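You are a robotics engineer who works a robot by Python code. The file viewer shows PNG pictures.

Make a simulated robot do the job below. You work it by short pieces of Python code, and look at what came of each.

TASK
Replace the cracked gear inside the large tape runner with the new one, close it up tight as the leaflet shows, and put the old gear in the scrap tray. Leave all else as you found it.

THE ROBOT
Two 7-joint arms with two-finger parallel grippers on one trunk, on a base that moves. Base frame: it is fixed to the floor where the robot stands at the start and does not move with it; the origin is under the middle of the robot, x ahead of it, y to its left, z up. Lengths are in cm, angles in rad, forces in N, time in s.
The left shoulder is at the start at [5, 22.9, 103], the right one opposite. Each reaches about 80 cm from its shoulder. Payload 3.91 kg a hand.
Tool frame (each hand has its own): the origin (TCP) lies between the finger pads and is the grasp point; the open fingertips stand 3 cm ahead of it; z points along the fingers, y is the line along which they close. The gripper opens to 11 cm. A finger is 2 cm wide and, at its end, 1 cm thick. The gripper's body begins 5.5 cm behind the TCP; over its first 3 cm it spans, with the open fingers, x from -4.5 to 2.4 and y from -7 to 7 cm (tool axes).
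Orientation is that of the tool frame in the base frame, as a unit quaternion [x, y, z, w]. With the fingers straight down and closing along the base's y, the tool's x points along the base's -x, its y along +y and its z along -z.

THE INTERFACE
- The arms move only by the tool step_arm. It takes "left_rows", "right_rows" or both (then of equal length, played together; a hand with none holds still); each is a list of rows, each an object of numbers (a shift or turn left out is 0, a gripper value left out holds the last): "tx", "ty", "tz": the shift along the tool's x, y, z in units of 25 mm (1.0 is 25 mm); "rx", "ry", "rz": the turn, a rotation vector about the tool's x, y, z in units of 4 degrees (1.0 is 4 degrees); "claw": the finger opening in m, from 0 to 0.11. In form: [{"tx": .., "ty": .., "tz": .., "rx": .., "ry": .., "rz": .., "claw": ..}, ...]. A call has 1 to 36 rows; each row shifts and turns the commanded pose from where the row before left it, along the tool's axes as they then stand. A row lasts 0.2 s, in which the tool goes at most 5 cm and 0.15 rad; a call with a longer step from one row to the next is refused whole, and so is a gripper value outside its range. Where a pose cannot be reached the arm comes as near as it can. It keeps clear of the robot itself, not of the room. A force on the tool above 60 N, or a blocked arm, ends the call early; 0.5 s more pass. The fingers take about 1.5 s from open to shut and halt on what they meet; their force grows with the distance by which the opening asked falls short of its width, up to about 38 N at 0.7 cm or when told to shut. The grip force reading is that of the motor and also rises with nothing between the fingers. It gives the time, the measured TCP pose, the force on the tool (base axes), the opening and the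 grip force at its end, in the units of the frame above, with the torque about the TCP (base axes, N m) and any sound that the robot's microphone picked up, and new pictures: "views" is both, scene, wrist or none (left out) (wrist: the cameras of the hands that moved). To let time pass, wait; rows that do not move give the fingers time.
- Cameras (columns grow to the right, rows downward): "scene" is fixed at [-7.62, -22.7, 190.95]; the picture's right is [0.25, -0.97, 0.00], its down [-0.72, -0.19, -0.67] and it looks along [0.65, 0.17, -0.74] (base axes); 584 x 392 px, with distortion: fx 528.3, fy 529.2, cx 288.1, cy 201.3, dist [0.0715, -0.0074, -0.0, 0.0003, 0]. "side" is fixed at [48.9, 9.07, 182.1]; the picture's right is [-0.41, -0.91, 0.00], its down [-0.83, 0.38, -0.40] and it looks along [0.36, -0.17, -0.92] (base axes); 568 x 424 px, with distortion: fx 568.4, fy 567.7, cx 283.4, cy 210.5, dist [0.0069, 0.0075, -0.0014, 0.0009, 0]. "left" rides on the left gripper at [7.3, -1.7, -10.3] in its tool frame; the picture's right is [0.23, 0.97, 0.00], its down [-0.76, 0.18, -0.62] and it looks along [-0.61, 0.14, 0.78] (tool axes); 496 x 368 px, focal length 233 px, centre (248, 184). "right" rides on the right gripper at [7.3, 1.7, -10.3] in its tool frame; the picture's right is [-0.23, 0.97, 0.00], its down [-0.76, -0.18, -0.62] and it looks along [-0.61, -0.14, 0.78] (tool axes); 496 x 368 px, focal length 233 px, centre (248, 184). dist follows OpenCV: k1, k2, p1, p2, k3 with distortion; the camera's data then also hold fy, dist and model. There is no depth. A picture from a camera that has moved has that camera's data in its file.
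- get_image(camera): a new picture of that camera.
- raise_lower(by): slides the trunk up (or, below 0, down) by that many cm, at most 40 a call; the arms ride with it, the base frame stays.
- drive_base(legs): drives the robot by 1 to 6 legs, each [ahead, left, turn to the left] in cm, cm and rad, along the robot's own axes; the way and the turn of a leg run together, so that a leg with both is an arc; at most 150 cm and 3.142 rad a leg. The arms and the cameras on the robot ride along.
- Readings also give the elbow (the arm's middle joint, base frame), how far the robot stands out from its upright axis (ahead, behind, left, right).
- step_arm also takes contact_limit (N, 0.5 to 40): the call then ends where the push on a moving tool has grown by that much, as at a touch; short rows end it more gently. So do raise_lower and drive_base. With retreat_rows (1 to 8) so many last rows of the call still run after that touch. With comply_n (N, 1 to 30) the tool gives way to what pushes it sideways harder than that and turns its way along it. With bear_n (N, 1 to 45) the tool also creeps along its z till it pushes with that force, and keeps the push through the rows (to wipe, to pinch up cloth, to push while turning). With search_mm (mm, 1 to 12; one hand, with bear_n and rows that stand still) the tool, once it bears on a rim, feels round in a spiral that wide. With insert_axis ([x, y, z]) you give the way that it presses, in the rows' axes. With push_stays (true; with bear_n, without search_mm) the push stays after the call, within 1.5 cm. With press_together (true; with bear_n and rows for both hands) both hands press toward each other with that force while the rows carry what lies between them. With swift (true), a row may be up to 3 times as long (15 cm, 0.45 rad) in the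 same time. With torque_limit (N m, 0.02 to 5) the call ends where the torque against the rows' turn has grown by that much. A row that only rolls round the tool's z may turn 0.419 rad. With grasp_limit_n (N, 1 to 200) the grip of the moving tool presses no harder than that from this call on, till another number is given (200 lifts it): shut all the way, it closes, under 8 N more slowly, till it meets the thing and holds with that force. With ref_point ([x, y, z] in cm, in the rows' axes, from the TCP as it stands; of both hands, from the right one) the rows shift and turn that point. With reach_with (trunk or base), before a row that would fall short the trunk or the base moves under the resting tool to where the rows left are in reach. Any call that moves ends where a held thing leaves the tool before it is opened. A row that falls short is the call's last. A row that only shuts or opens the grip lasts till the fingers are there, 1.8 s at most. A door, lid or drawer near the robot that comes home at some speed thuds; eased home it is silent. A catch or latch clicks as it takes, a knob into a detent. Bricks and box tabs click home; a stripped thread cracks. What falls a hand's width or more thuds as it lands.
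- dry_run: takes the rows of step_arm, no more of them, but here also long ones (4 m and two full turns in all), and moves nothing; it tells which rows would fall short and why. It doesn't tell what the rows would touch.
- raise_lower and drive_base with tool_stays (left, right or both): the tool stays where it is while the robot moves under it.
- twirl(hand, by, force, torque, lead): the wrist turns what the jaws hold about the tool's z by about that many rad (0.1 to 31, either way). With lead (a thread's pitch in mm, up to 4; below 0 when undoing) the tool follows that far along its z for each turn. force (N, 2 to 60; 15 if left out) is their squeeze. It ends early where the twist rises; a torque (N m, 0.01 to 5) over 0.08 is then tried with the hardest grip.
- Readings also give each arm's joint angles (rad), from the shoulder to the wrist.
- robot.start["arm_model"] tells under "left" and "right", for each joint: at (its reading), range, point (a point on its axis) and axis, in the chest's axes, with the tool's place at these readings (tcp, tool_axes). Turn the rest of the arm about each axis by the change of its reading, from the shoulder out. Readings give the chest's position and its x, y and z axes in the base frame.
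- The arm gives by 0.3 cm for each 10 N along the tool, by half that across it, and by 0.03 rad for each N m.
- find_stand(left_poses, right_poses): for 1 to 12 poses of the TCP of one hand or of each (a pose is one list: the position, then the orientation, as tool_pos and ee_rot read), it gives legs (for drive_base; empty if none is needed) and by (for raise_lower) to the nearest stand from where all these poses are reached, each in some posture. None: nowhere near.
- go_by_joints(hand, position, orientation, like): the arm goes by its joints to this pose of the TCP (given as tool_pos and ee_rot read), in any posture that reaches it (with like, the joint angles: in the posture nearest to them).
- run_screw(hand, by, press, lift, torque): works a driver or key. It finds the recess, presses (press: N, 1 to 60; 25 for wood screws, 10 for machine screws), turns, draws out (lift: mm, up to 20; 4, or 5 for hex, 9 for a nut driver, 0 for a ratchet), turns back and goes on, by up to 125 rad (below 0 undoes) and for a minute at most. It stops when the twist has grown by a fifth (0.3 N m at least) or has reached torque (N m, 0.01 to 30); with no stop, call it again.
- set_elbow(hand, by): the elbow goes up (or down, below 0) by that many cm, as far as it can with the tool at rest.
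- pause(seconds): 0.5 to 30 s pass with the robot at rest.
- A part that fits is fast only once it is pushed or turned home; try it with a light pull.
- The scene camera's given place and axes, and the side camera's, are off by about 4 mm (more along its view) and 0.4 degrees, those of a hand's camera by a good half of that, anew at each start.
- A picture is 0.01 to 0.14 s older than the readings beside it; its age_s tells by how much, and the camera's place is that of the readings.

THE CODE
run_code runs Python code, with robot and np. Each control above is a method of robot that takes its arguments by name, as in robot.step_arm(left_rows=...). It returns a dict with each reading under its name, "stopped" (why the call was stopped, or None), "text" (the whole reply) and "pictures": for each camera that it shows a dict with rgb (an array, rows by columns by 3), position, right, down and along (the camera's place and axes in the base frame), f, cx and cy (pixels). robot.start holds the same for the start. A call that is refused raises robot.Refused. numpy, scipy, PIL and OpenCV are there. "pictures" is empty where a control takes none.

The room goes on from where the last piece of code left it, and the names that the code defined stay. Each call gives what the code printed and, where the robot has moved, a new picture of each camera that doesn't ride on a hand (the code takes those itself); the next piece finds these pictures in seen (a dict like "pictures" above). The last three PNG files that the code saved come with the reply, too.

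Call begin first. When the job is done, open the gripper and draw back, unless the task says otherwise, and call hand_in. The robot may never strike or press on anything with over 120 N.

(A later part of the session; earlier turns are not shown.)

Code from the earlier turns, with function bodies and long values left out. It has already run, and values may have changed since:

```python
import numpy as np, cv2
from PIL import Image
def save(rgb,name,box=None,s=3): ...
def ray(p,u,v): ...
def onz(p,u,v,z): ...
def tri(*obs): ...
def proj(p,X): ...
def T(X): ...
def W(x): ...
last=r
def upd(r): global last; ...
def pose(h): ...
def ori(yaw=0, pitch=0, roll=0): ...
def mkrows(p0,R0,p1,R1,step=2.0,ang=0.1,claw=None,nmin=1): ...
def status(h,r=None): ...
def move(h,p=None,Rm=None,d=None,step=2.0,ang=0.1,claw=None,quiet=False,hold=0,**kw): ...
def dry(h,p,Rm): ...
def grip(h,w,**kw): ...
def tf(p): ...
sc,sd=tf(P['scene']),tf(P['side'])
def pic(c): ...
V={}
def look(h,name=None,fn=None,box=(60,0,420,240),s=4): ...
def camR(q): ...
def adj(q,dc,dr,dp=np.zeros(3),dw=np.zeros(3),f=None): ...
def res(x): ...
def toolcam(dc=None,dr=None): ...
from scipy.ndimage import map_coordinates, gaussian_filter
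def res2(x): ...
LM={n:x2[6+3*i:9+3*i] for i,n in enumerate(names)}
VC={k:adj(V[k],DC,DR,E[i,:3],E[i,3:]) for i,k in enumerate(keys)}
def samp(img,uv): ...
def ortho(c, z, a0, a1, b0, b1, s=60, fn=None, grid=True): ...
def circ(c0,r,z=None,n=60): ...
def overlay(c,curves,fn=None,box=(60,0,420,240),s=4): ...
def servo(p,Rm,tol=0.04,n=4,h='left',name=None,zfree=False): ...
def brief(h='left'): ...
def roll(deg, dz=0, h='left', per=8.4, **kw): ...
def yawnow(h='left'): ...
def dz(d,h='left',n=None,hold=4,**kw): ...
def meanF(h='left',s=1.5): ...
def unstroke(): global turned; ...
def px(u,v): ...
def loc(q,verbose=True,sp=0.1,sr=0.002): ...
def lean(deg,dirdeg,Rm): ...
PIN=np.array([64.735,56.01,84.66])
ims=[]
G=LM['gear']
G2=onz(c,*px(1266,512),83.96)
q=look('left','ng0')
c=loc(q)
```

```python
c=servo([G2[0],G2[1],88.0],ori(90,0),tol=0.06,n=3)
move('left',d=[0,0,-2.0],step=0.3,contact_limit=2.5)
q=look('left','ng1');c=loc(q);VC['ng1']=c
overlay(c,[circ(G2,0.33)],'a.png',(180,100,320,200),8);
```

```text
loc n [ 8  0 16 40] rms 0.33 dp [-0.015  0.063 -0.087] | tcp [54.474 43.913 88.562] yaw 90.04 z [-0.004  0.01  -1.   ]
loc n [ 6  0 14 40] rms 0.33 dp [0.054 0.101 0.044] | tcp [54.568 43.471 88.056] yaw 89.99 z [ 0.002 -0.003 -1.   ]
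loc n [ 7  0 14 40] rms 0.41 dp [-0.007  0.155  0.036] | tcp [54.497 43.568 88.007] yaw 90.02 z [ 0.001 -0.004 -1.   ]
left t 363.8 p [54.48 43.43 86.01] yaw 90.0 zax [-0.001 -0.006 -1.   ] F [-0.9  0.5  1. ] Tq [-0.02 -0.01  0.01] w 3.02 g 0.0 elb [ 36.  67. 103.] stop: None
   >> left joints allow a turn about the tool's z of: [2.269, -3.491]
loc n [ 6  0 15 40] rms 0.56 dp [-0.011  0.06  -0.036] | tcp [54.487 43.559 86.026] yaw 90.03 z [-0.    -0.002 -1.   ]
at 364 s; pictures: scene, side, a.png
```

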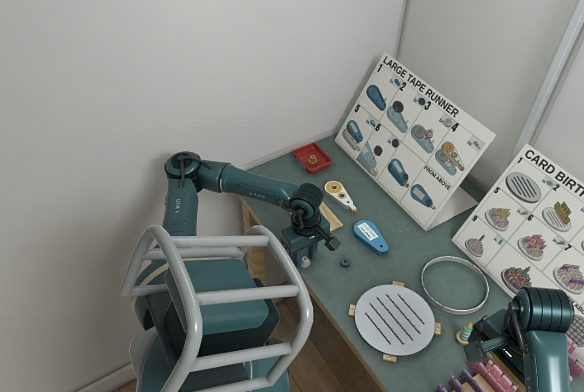

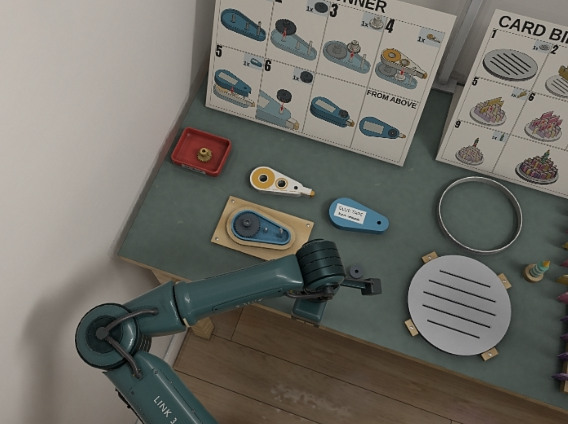

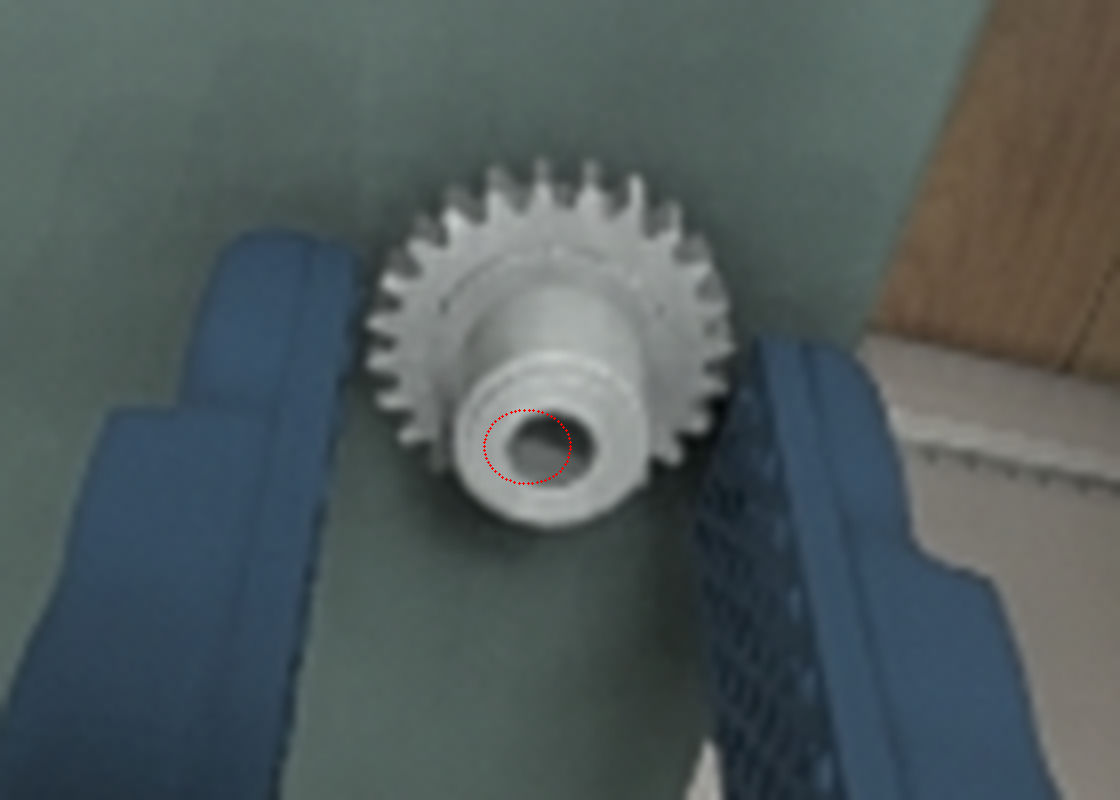

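```python
grip('left',0.0,grasp_limit_n=7)
upd(robot.step_arm(left_rows=[{'claw':0.0},{'tx':0},{'tx':0}],grasp_limit_n=15));brief()
q=look('left','ng_grip');zg=last['left_tool_pos'][2];print('tcp z at grip',zg, loc(q)['tp'])
move('left',d=[0,0,5],step=1,quiet=True)
move('left',[64.76,56.0,92],ori(90,0),step=1.5)
q=look('left','ng_up');c=loc(q);VC['ng_up']=c
tc=toolcam();tcq=dict(tc);tcq['rgb']=q['rgb']
overlay(tcq,[circ([0,0,2.05],0.33),circ([0,0,2.05],0.7),circ([0,0,3.42],1.5,n=100)],'a.png',(190,90,310,190),10);
save(q['rgb'],'b.png',(60,0,420,240),4)
```

```text
left t 366.4 p [54.51 43.4  86.01] yaw 90.0 zax [ 0.004  0.    -1.   ] F [-0.6 -0.3  0. ] Tq [-0.01  0.   -0.01] w 1.36 g 7.9 elb [ 36.  67. 103.] stop: None
   >> left joints allow a turn about the tool's z of: [2.269, -3.491]
p [54.51 43.4  86.01] yaw 90.1 F [ 0.   0.  -0.2] Tq [-0.04  0.01  0.01] w 1.33 g 13.9  
loc n [ 6  0 14 40] rms 0.19 dp [ 0.017  0.074 -0.046] | tcp [54.652 43.652 85.882] yaw 90.09 z [ 0.005  0.002 -1.   ]
tcp z at grip 86.01 [54.652 43.652 85.882]
left t 371.8 p [64.89 55.9  91.96] yaw 90.1 zax [ 0.002 -0.001 -1.   ] F [-0.6 -0.5 -0.7] Tq [ 0.01 -0.02  0.02] w 1.33 g 14.9 elb [ 37.  66. 105.] stop: None
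   >> left joints allow a turn about the tool's z of: [1.745, -4.014]
loc n [30  9 38 16] rms 0.15 dp [-0.028 -0.127 -0.174] | tcp [65.057 55.929 91.858] yaw 90.05 z [ 0.003 -0.    -1.   ]
at 372 s; pictures: scene, side, a.png, b.png
```

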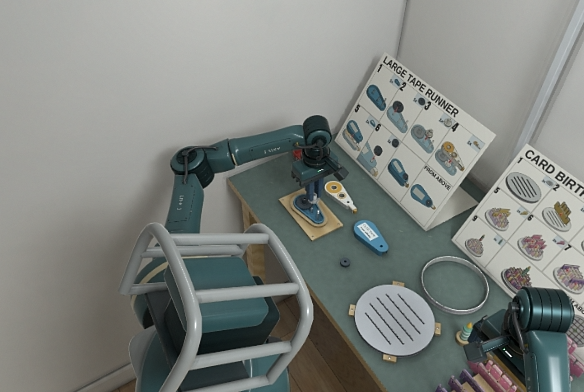

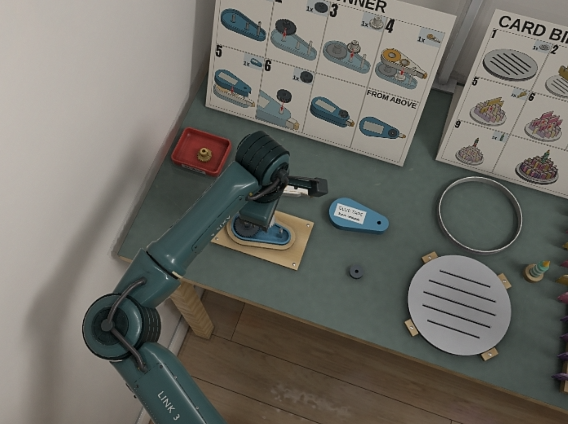

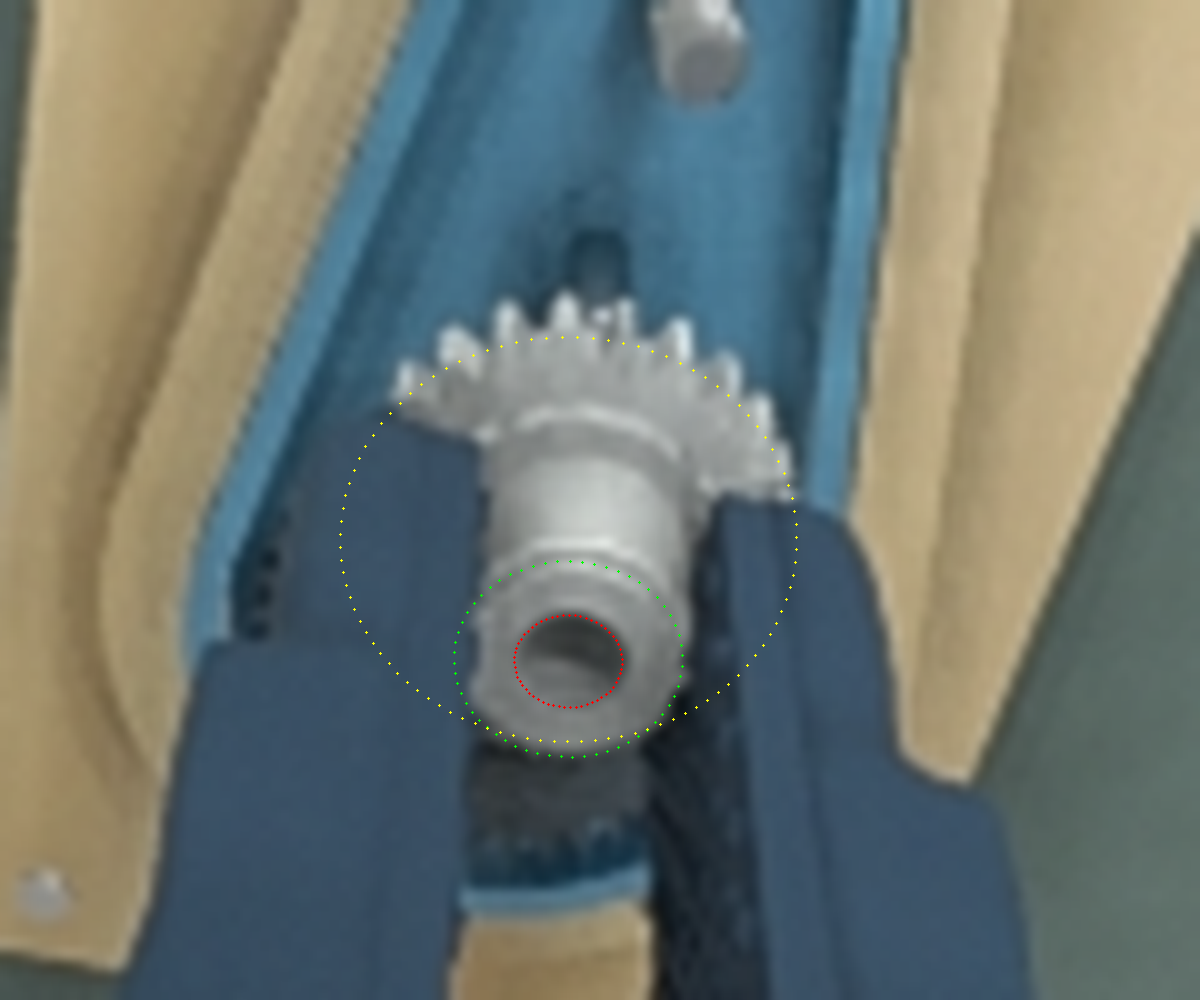

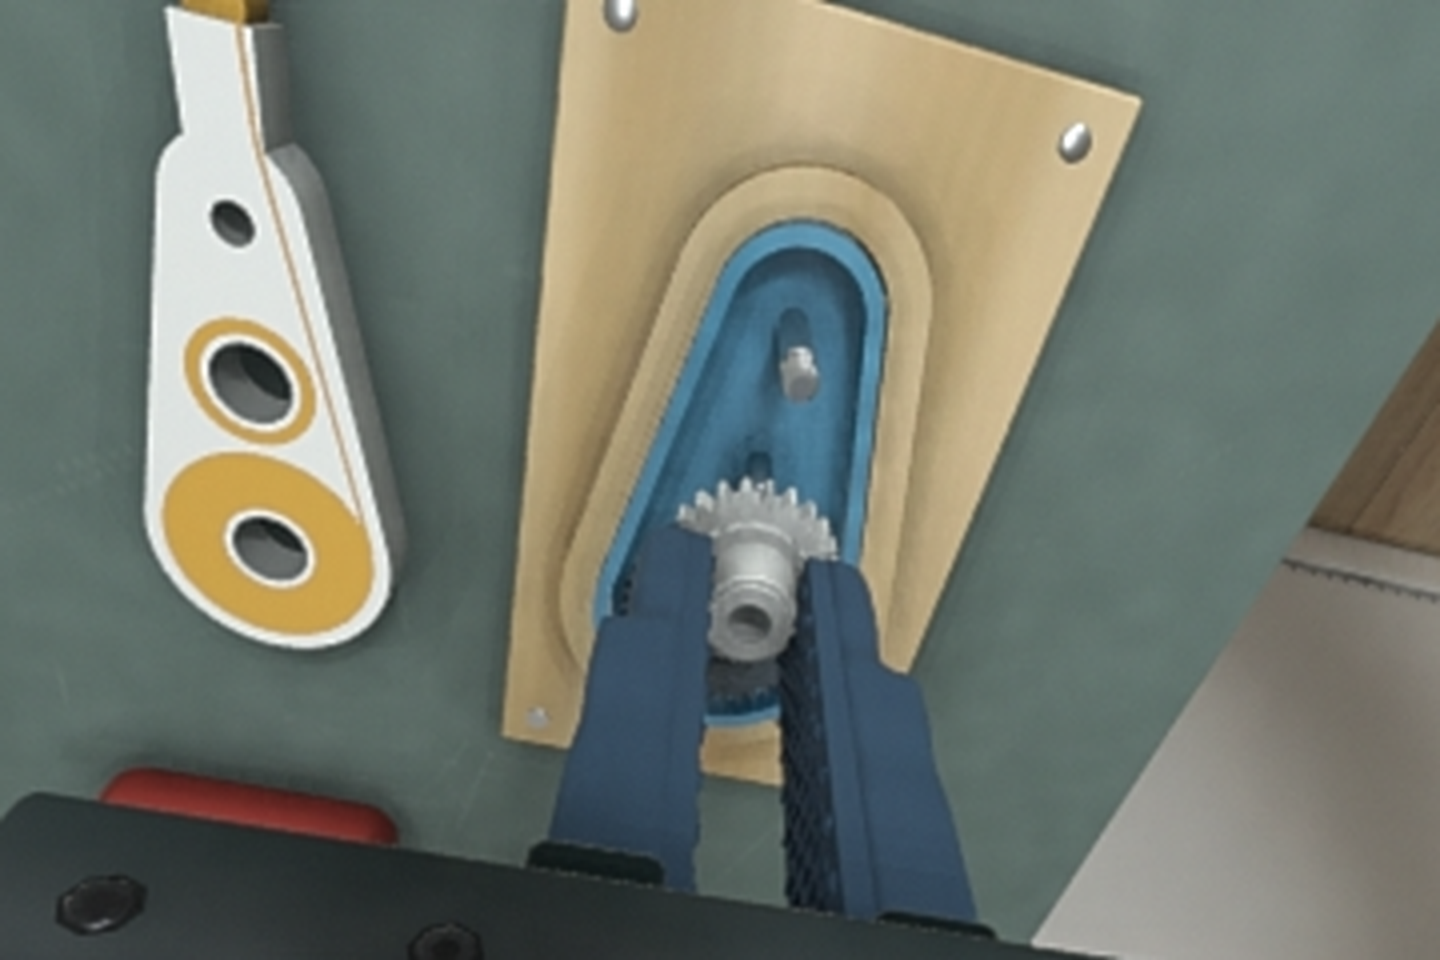

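```python
ims=[]
for k in('ng1','ng_grip','ng_up'):
    tcq['rgb']=V[k]['rgb'];ims.append(overlay(tcq,[circ([0,0,2.05],0.33,n=30),circ([0,0,3.42],1.5,n=60)],None,(218,110,278,175),9))
Image.fromarray(np.hstack(ims)).save('a.png')
```

```text
at 372 s; pictures: a.png
```

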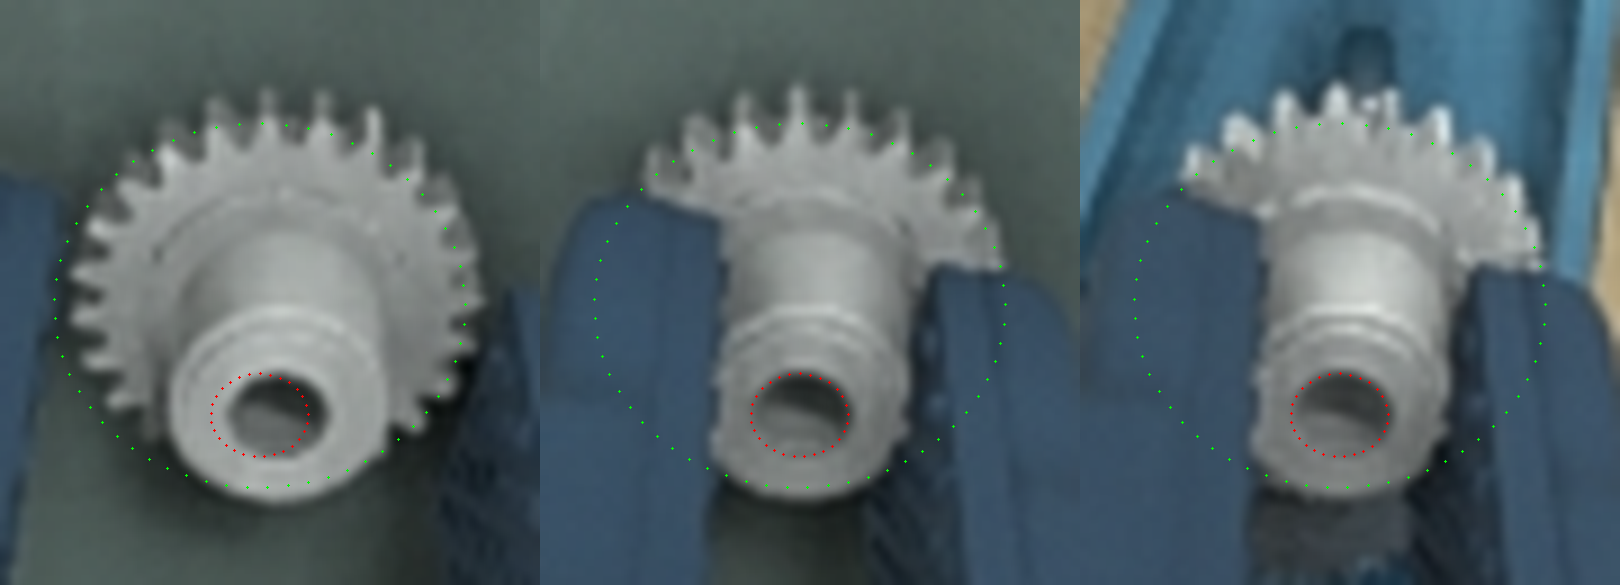

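```python
def onz_(c,u,v,z): return onz(c,u,v,z)
for zh in(1.9,2.0,2.1):
    print(zh,'hole',onz(tc,247.0,155.7,zh),'tip',onz(tc,246.6,119.4,zh+1.76))
def polar(c,cen,z,r0,r1,t0=-180,t1=180,ch=None):
    th=np.radians(np.arange(t0,t1,0.5));rr=np.linspace(r0,r1,6)
    X=np.stack([cen[0]+np.outer(rr,np.cos(th)),cen[1]+np.outer(rr,np.sin(th)),np.full((6,len(th)),z)],-1)
    uv=proj(c,X.reshape(-1,3)).reshape(6,-1,2);g=c['rgb'].astype(float).mean(2) if ch is None else c['rgb'][...,ch].astype(float)
    return th,samp(g,uv).mean(0)
def phase(th,g,ns):
    g=g-gaussian_filter(g,20);out=[]
    for n in ns:
        z=(g*np.exp(1j*n*th)).mean();out.append((n,round(abs(z),2),round(np.degrees(np.angle(z))/n,2)))
    return sorted(out,key=lambda o:-o[1])[:2]
cn=loc(V['nut0'],False);print('new gear first',phase(*polar(cn,[62.82,46.37],82.6,1.3,1.42,0,180),range(22,30)))
tcq['rgb']=V['ng_grip']['rgb'];print('in hand',phase(*polar(tcq,[0.07,0.02],3.35,1.3,1.42,-55,45),[26]))
tcq['rgb']=V['ng1']['rgb'];print('before',phase(*polar(tcq,[0.07,0.12],3.35,1.3,1.42,-110,110),range(24,28)))
print('old (90=+b)',phase(*polar(VC['g_a'],[64.70,56.0],83.55,1.3,1.42,-30,210,ch=0),[26]))
PIN=tri((VC['p_a'],213+355/9,65+362/9),(VC['p_b'],205+(1094-720)/9,86+372/9));print('pin',PIN)
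i0=ortho(VC['p_a'],83.55,62,67.5,54.5,62.5,130);i0=np.clip(i0.astype(float)*2,0,255).astype(np.uint8);Image.fromarray(i0).save('a.png')
```

```text
1.9 hole [ 0.129 -0.02   1.9  ] tip [ 1.63  -0.395  3.66 ]
2.0 hole [ 0.069 -0.007  2.   ] tip [ 1.589 -0.386  3.76 ]
2.1 hole [0.009 0.007 2.1  ] tip [ 1.547 -0.376  3.86 ]
new gear first [(24, np.float64(32.91), np.float64(5.61)), (23, np.float64(21.4), np.float64(2.05))]
in hand [(26, np.float64(9.52), np.float64(-0.8))]
before [(25, np.float64(12.06), np.float64(-1.15)), (24, np.float64(8.78), np.float64(-0.91))]
old (90=+b) [(26, np.float64(6.46), np.float64(5.04))]
pin (array([64.812, 56.101, 84.481]), [0.013, 0.013])
at 372 s; pictures: a.png
```

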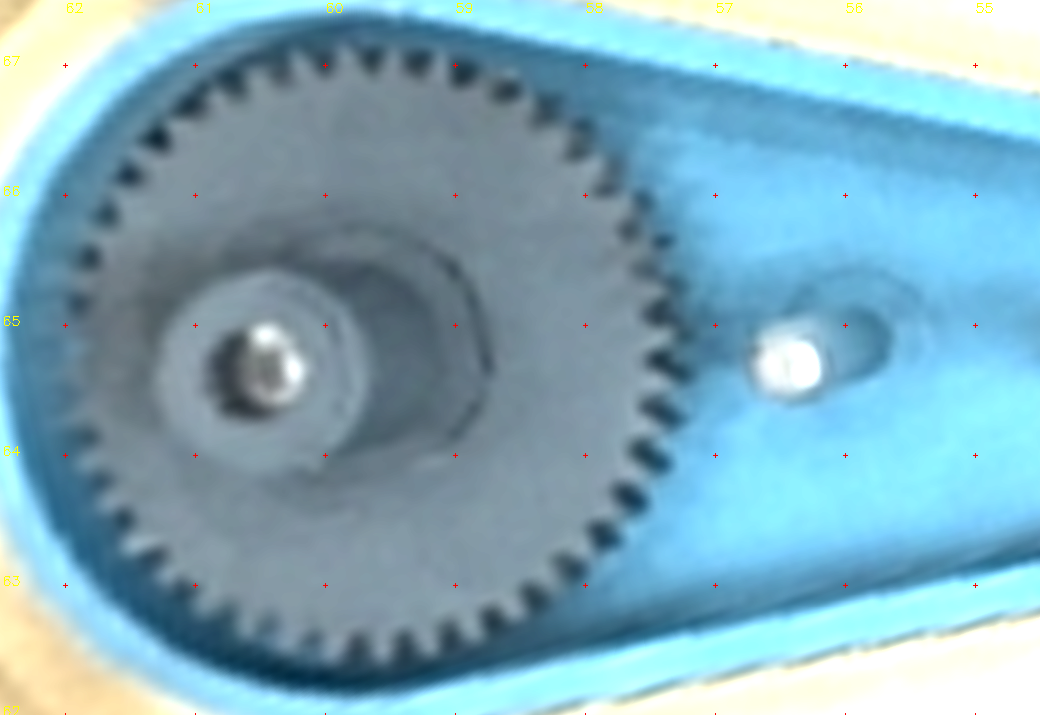

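```python
move('left',[64.81,56.2,89.6],ori(90,0),step=1,quiet=True)
c=servo([64.81,56.20,88.8],ori(90,0),tol=0.035,n=6,name='ng_al')
move('left',d=[0,0,-0.9],step=0.05,contact_limit=1.5)
q=look('left','ng_in1');c=loc(q);print(meanF(s=0.8))
save(q['rgb'],'a.png',(160,60,340,210),6)
```

```text
loc n [28  7 37 10] rms 0.14 dp [-0.047  0.002 -0.037] | tcp [64.884 56.214 89.529] yaw 90.06 z [-0.005  0.006 -1.   ]
loc n [28  7 37 11] rms 0.17 dp [ 0.045  0.042 -0.111] | tcp [64.866 56.239 88.865] yaw 89.52 z [-0.002 -0.007 -1.   ]
loc n [27  7 37 12] rms 0.17 dp [ 0.091 -0.063 -0.029] | tcp [64.807 56.148 88.762] yaw 90.08 z [ 0.001  0.    -1.   ]
loc n [27  7 37 12] rms 0.16 dp [ 0.09  -0.07  -0.035] | tcp [64.809 56.142 88.765] yaw 90.06 z [ 0.001  0.    -1.   ]
loc n [28  8 37 10] rms 0.17 dp [-0.016  0.068 -0.127] | tcp [64.772 56.273 88.874] yaw 90.07 z [ 0.002  0.002 -1.   ]
loc n [27  7 37 12] rms 0.15 dp [0.031 0.025 0.058] | tcp [64.812 56.145 88.756] yaw 90.09 z [ 0.001 -0.    -1.   ]
loc n [27  8 37 10] rms 0.15 dp [ 0.005 -0.022 -0.02 ] | tcp [64.818 56.247 88.851] yaw 90.10 z [-0.01  -0.001 -1.   ]
left t 384.0 p [64.64 56.24 87.87] yaw 90.0 zax [-0.011 -0.006 -1.   ] F [-1.1 -0.   0.4] Tq [-0.   -0.01 -0.01] w 1.33 g 14.5 elb [ 37.  67. 103.] stop: None
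   >> left joints allow a turn about the tool's z of: [1.745, -4.014]
loc n [27  8 37 10] rms 0.21 dp [ 0.006  0.075 -0.02 ] | tcp [64.749 56.274 87.827] yaw 90.08 z [-0.009 -0.003 -1.   ]
[ 0.111 -0.78  -0.37 ]
at 385 s; pictures: scene, side, a.png
```

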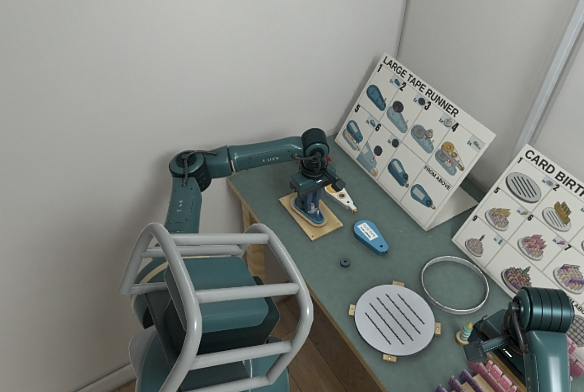

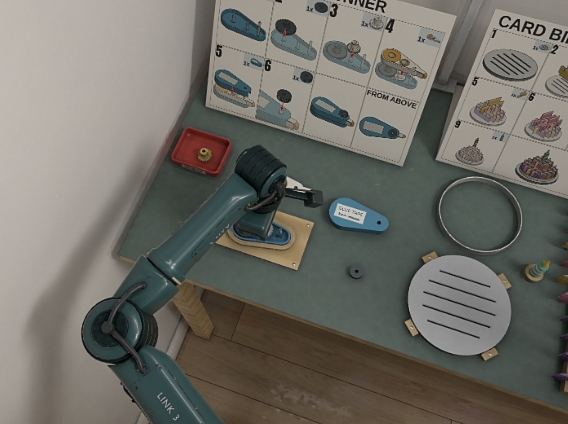

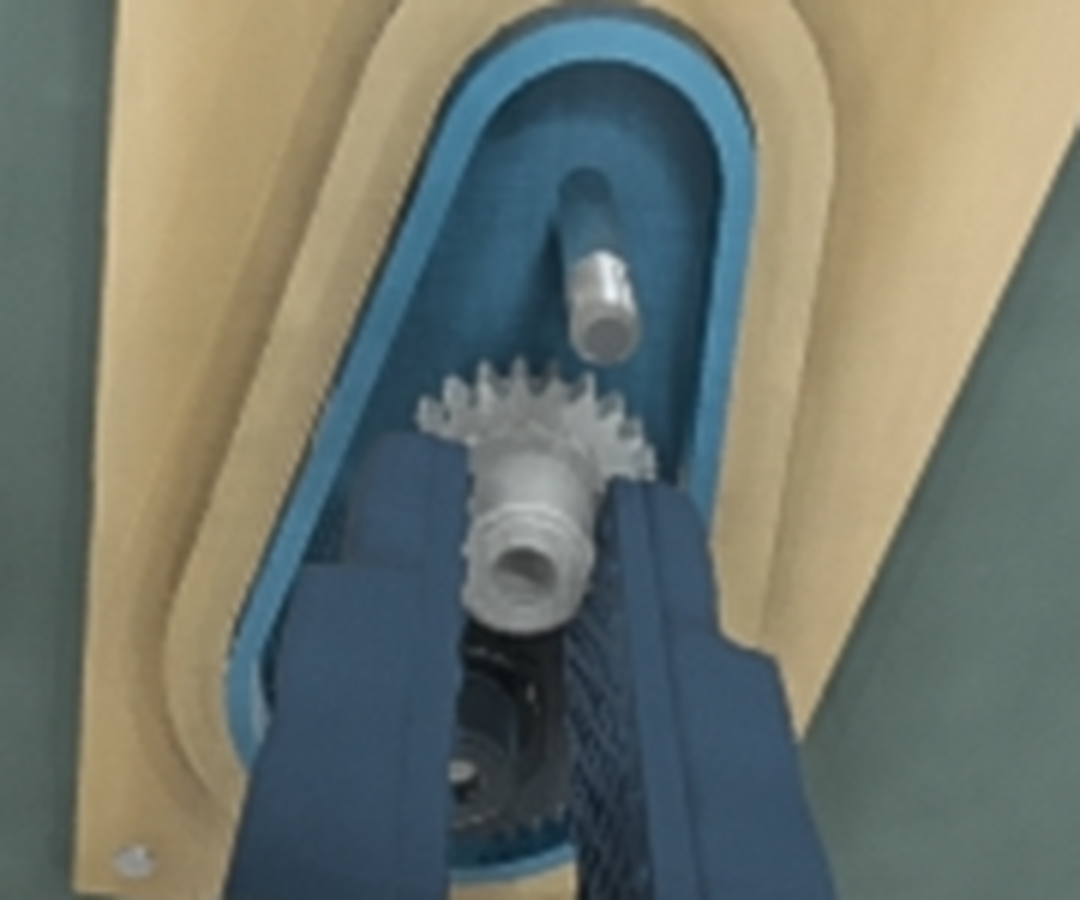

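```python
def nudge(d,h='left',n=1,hold=0,**kw):
    Rm=pose(h)[1];v=Rm.T@np.array(d,float)/2.5/n
    return upd(robot.step_arm(**{h+'_rows':[dict(tx=float(v[0]),ty=float(v[1]),tz=float(v[2]))]*n+[{'tx':0}]*hold},**kw))
nudge([0.02,-0.08,-0.1],n=2,contact_limit=2);status('left')
nudge([0,0,-1.3],n=26,contact_limit=2);status('left')
q=look('left','ng_in2');c=loc(q);print(meanF(s=0.8))
save(q['rgb'],'a.png',(160,60,340,210),6)
```

```text
left t 386.0 p [64.71 56.19 87.83] yaw 90.0 zax [-0.01  -0.004 -1.   ] F [-0.1  0.4  0.4] Tq [ 0.01  0.01 -0.02] w 1.33 g 14.0 elb [ 37.  66. 103.] stop: None
   >> left joints allow a turn about the tool's z of: [1.745, -4.014]
left t 390.6 p [64.8  56.29 86.82] yaw 90.0 zax [-0.01  -0.004 -1.   ] F [-0.8  0.9  0.5] Tq [-0.01 -0.02  0.02] w 1.33 g 14.7 elb [ 37.  67. 103.] stop: stopped in row 20 (left hand): the force on the tool changed by as much as was asked; the commanded pose now lies on the row's line, as far along as the tool got
   >> left joints allow a turn about the tool's z of: [1.745, -4.014]
   >> stopped in row 20 (left hand): the force on the tool changed by as much as was asked; the commanded pose now lies on the row's line, as far along as the tool got
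loc n [28  0 37 12] rms 0.16 dp [-0.056 -0.032 -0.017] | tcp [64.856 56.211 86.88 ] yaw 90.05 z [-0.01  -0.003 -1.   ]
[-0.184 -0.329  0.31 ]
at 392 s; pictures: scene, side, a.png
```

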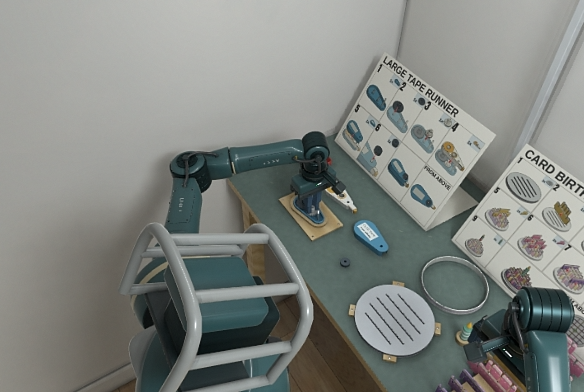

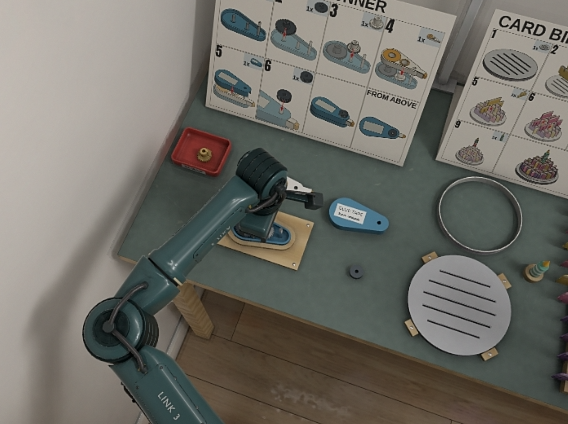

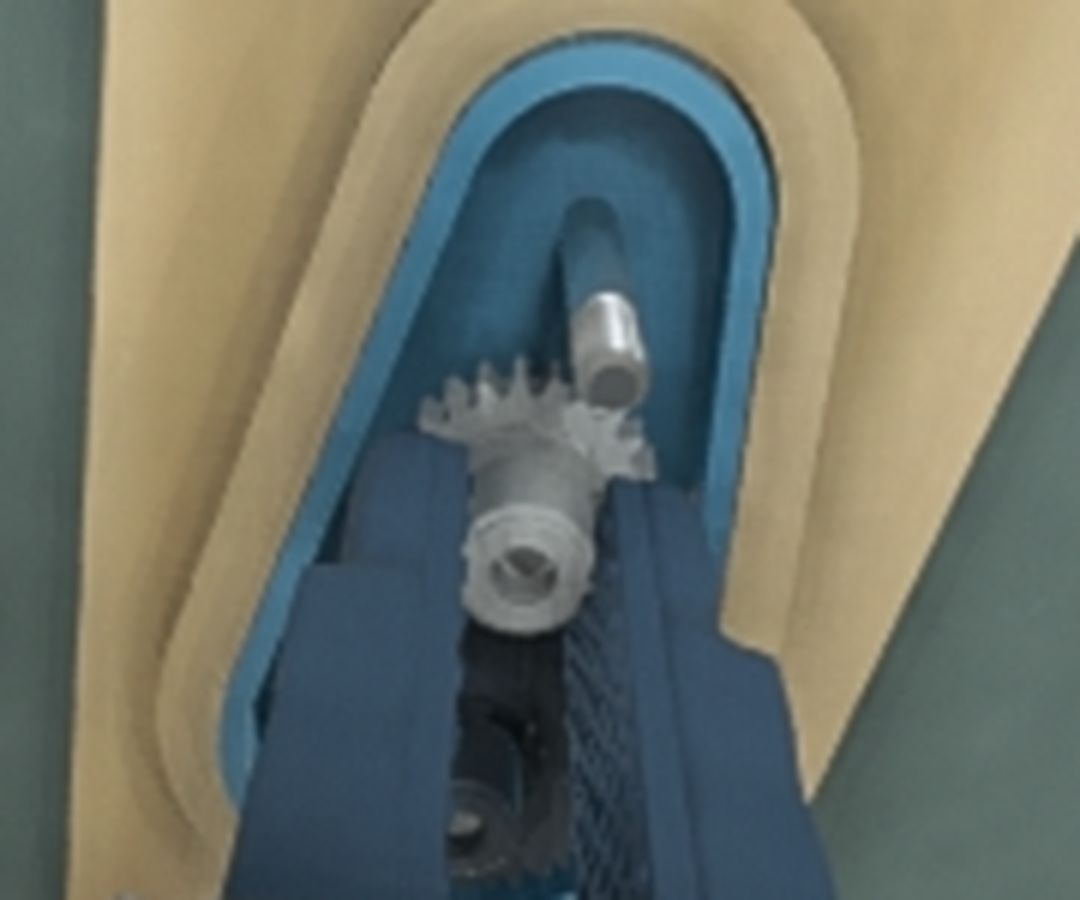

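```python
nudge([0,0,-0.3],n=6,contact_limit=5);status('left')
grip('left',0.026)
nudge([0,0,3.6],n=6);
move('left',[64.74,59.3,90],ori(90,0),claw=0.064,quiet=True)
q=look('left','n_a','a.png');VC['n_a']=loc(q)
move('left',[64.74,56,90.5],ori(0,0),ang=0.14,claw=0.11,quiet=True)
q=look('left','n_b','b.png');VC['n_b']=loc(q)
i0=ortho(VC['n_a'],83.55,61.5,68,52,63,100);i1=ortho(VC['n_b'],83.55,61.5,68,52,63,100)
Image.fromarray(np.vstack([i0,i1])).save('c.png')
```

```text
left t 394.0 p [64.79 56.3  86.82] yaw 90.0 zax [-0.01  -0.004 -1.   ] F [-0.3 -1.   0.6] Tq [0.   0.03 0.  ] w 1.33 g 14.4 elb [ 37.  67. 103.] stop: stopped in row 6 (left hand): the force on the tool changed by as much as was asked; the commanded pose now lies on the row's line, as far along as the tool got
   >> left joints allow a turn about the tool's z of: [1.745, -4.014]
   >> stopped in row 6 (left hand): the force on the tool changed by as much as was asked; the commanded pose now lies on the row's line, as far along as the tool got
left t 394.5 p [64.8  56.29 86.82] yaw 90.0 zax [-0.01  -0.004 -1.   ] F [-0.3  0.3  0.2] Tq [ 0.01 -0.   -0.01] w 2.64 g 0.0 elb [ 37.  67. 103.] stop: None
   >> left joints allow a turn about the tool's z of: [1.745, -4.014]
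loc n [25 31 19  0] rms 0.18 dp [-0.017 -0.007 -0.005] | tcp [64.753 59.385 89.978] yaw 89.94 z [ 0.006  0.006 -1.   ]
loc n [40 27 29 26] rms 0.16 dp [-0.06   0.019  0.021] | tcp [64.786 56.065 90.458] yaw -0.16 z [-0.004 -0.001 -1.   ]
at 401 s; pictures: scene, side, a.png, b.png, c.png
```

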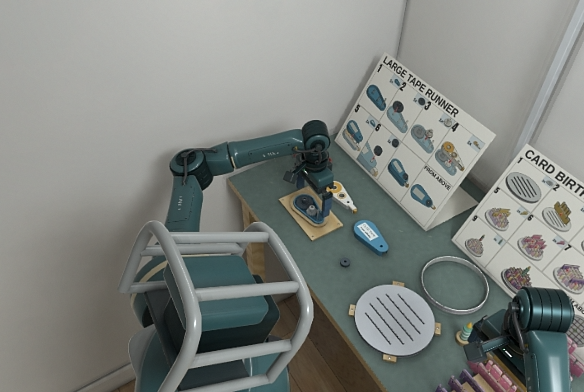

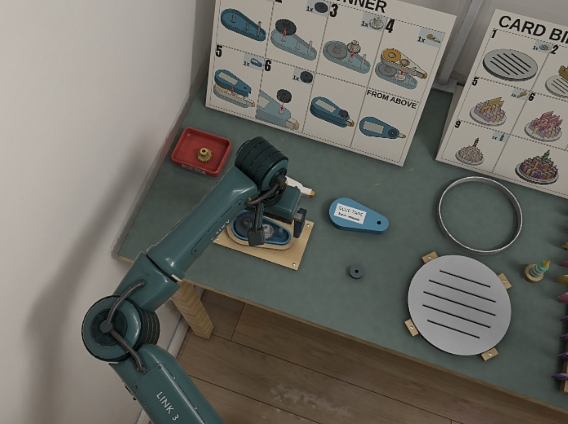

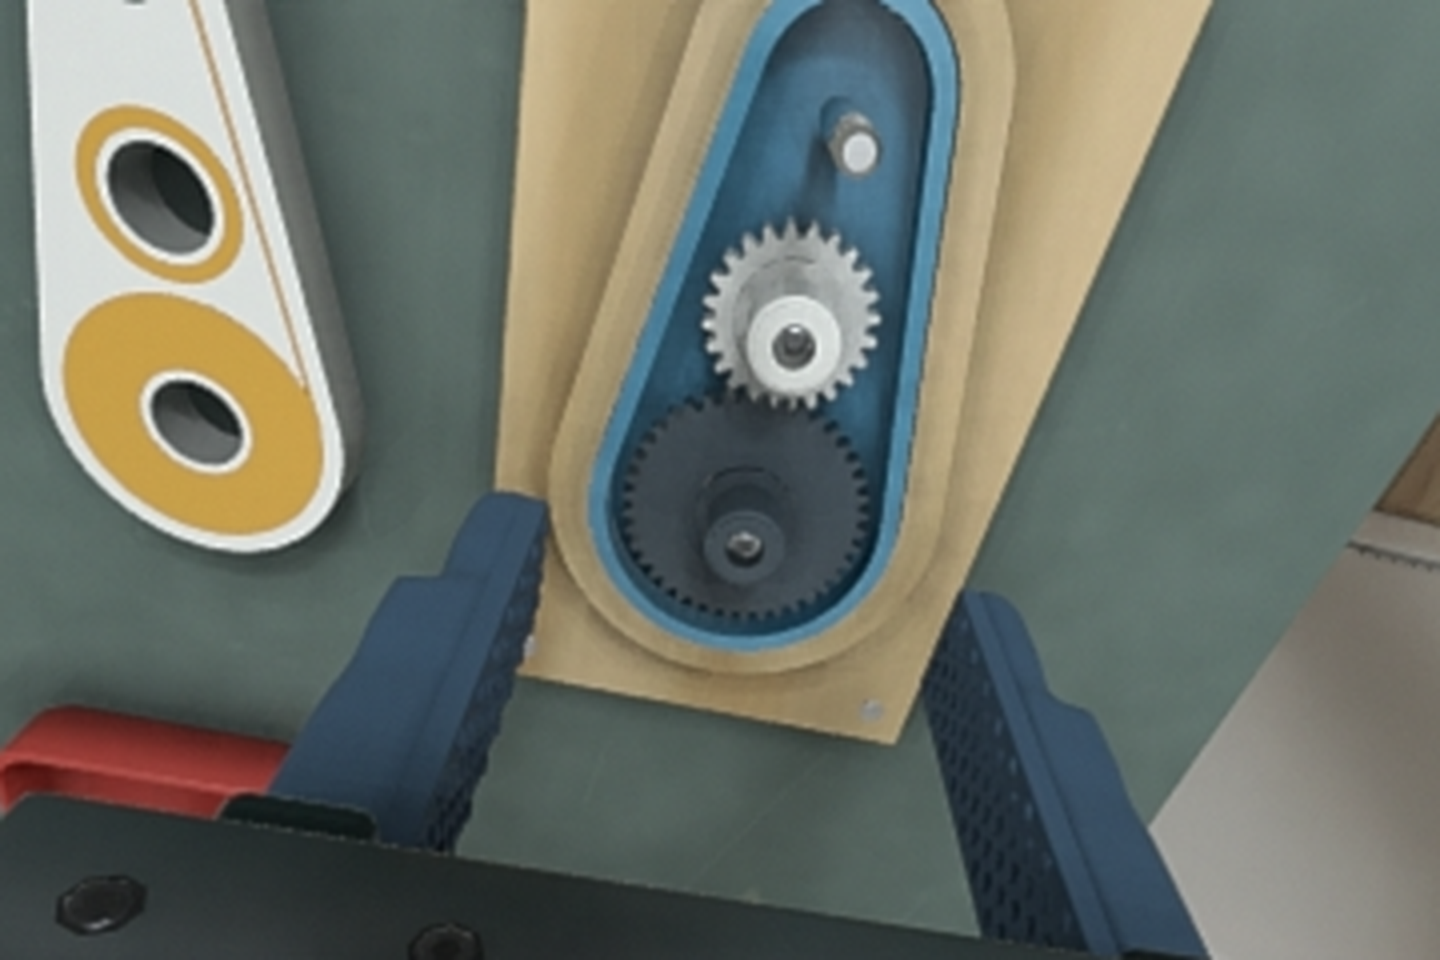

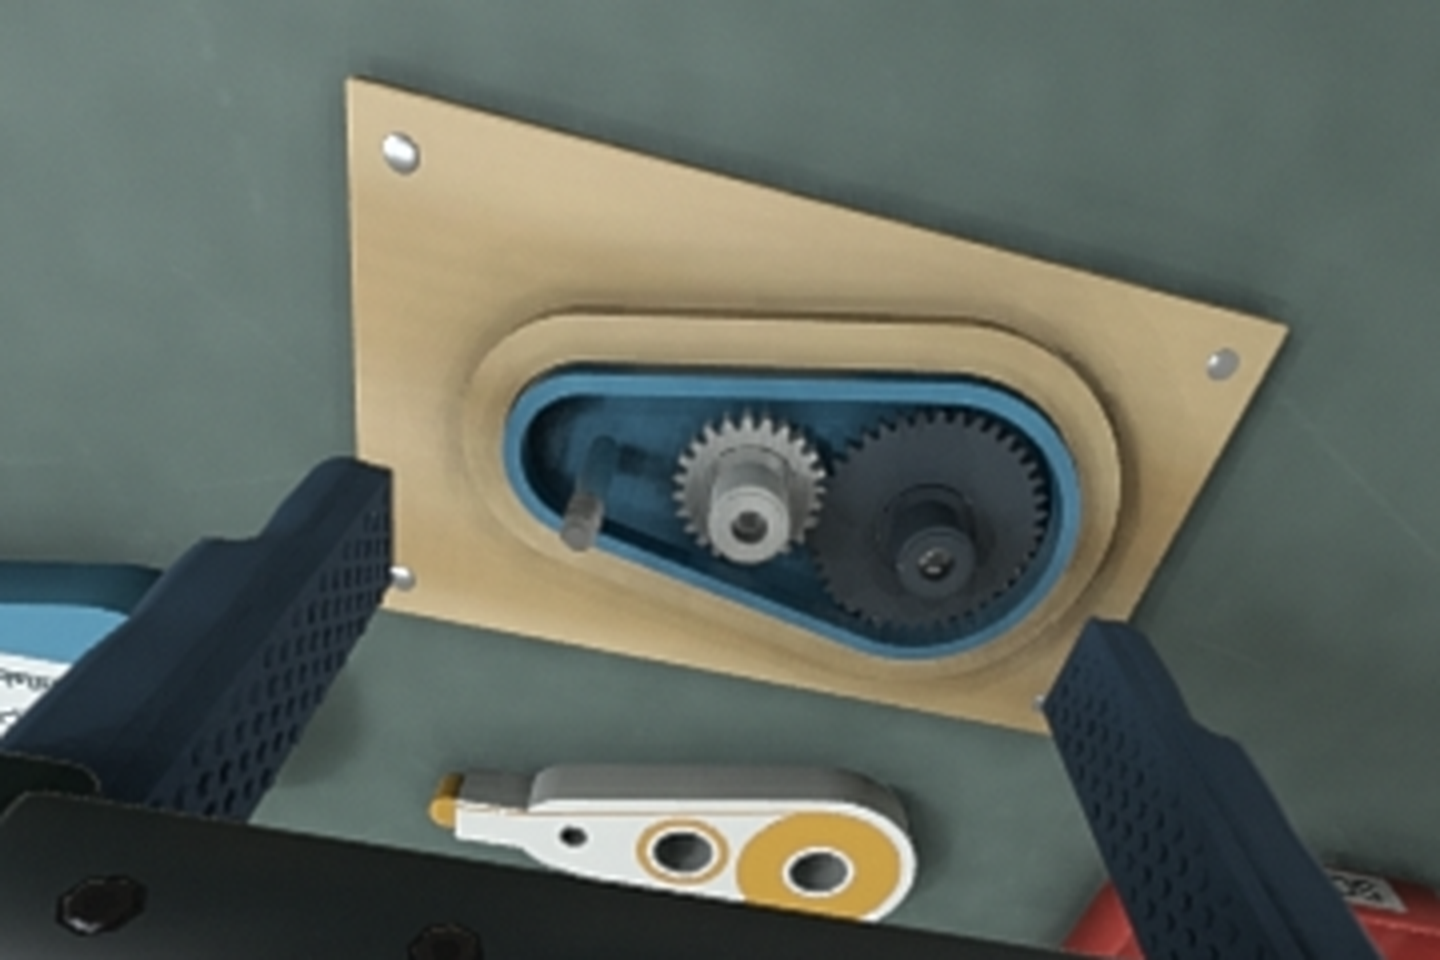

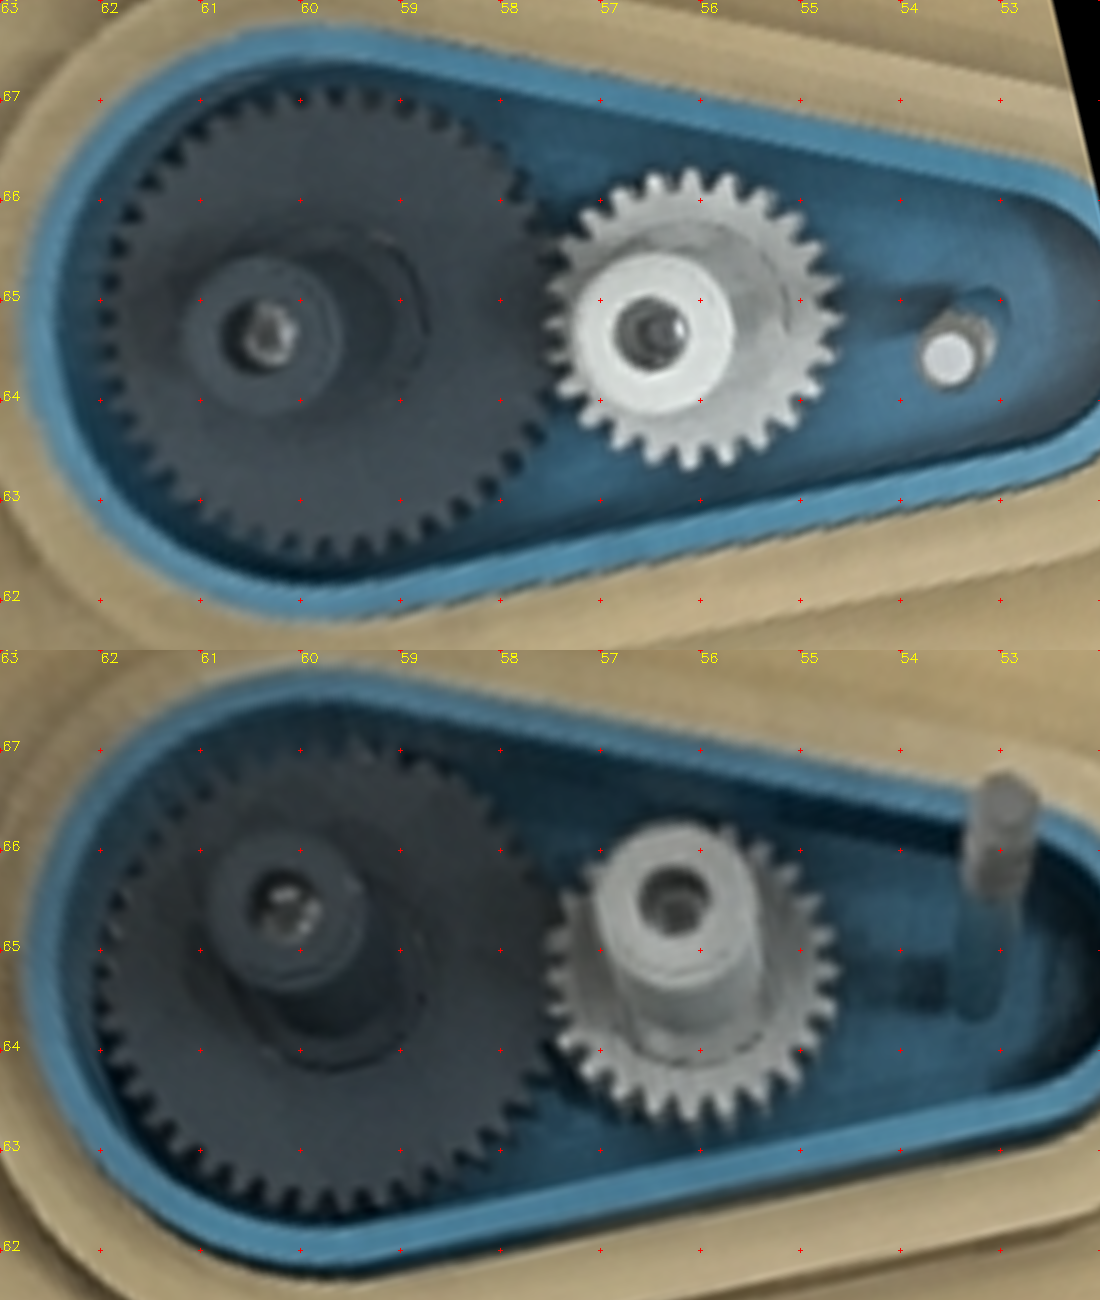

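```python
na,nb_=VC['n_a'],VC['n_b'];NP={}
for n,a_,b_ in [('hub2',(794,345),(748,524)),('hub1',(744,548),(933,562)),('stud',(859,152),(577,534))]:
    NP[n]=tri((na,*px(*a_)),(nb_,*px(*b_)))[0];print(n,NP[n])
cd=loc(V['cas_dn']);
move('left',[70,58,92],ori(90,0),ang=0.14,claw=0.064,quiet=True)
move('left',[74.88,59.97,88.5],ori(90,0),quiet=True)
q=look('left','cas_h','a.png');c=loc(q)
big=onz(cd,*px(742,651),83.4);print('big hole',big)
overlay(c,[circ(big,0.8),circ(onz(cd,*px(862,168),83.4),0.35)],'a.png');
```

```text
hub2 [64.802 56.078 84.865]
hub1 [64.782 59.665 84.873]
stud [64.783 53.202 86.623]
loc n [ 0  1 22  0] rms 0.15 dp [-0.096  0.014  0.067] | tcp [74.825 59.991 85.163] yaw 90.04 z [-0.005  0.005 -1.   ]
loc n [ 0  6 23  0] rms 0.24 dp [-0.074 -0.016  0.019] | tcp [74.896 59.913 88.573] yaw 89.96 z [-0.001 -0.001 -1.   ]
big hole [74.83 60.3  83.4 ]
at 407 s; pictures: scene, side, a.png
```

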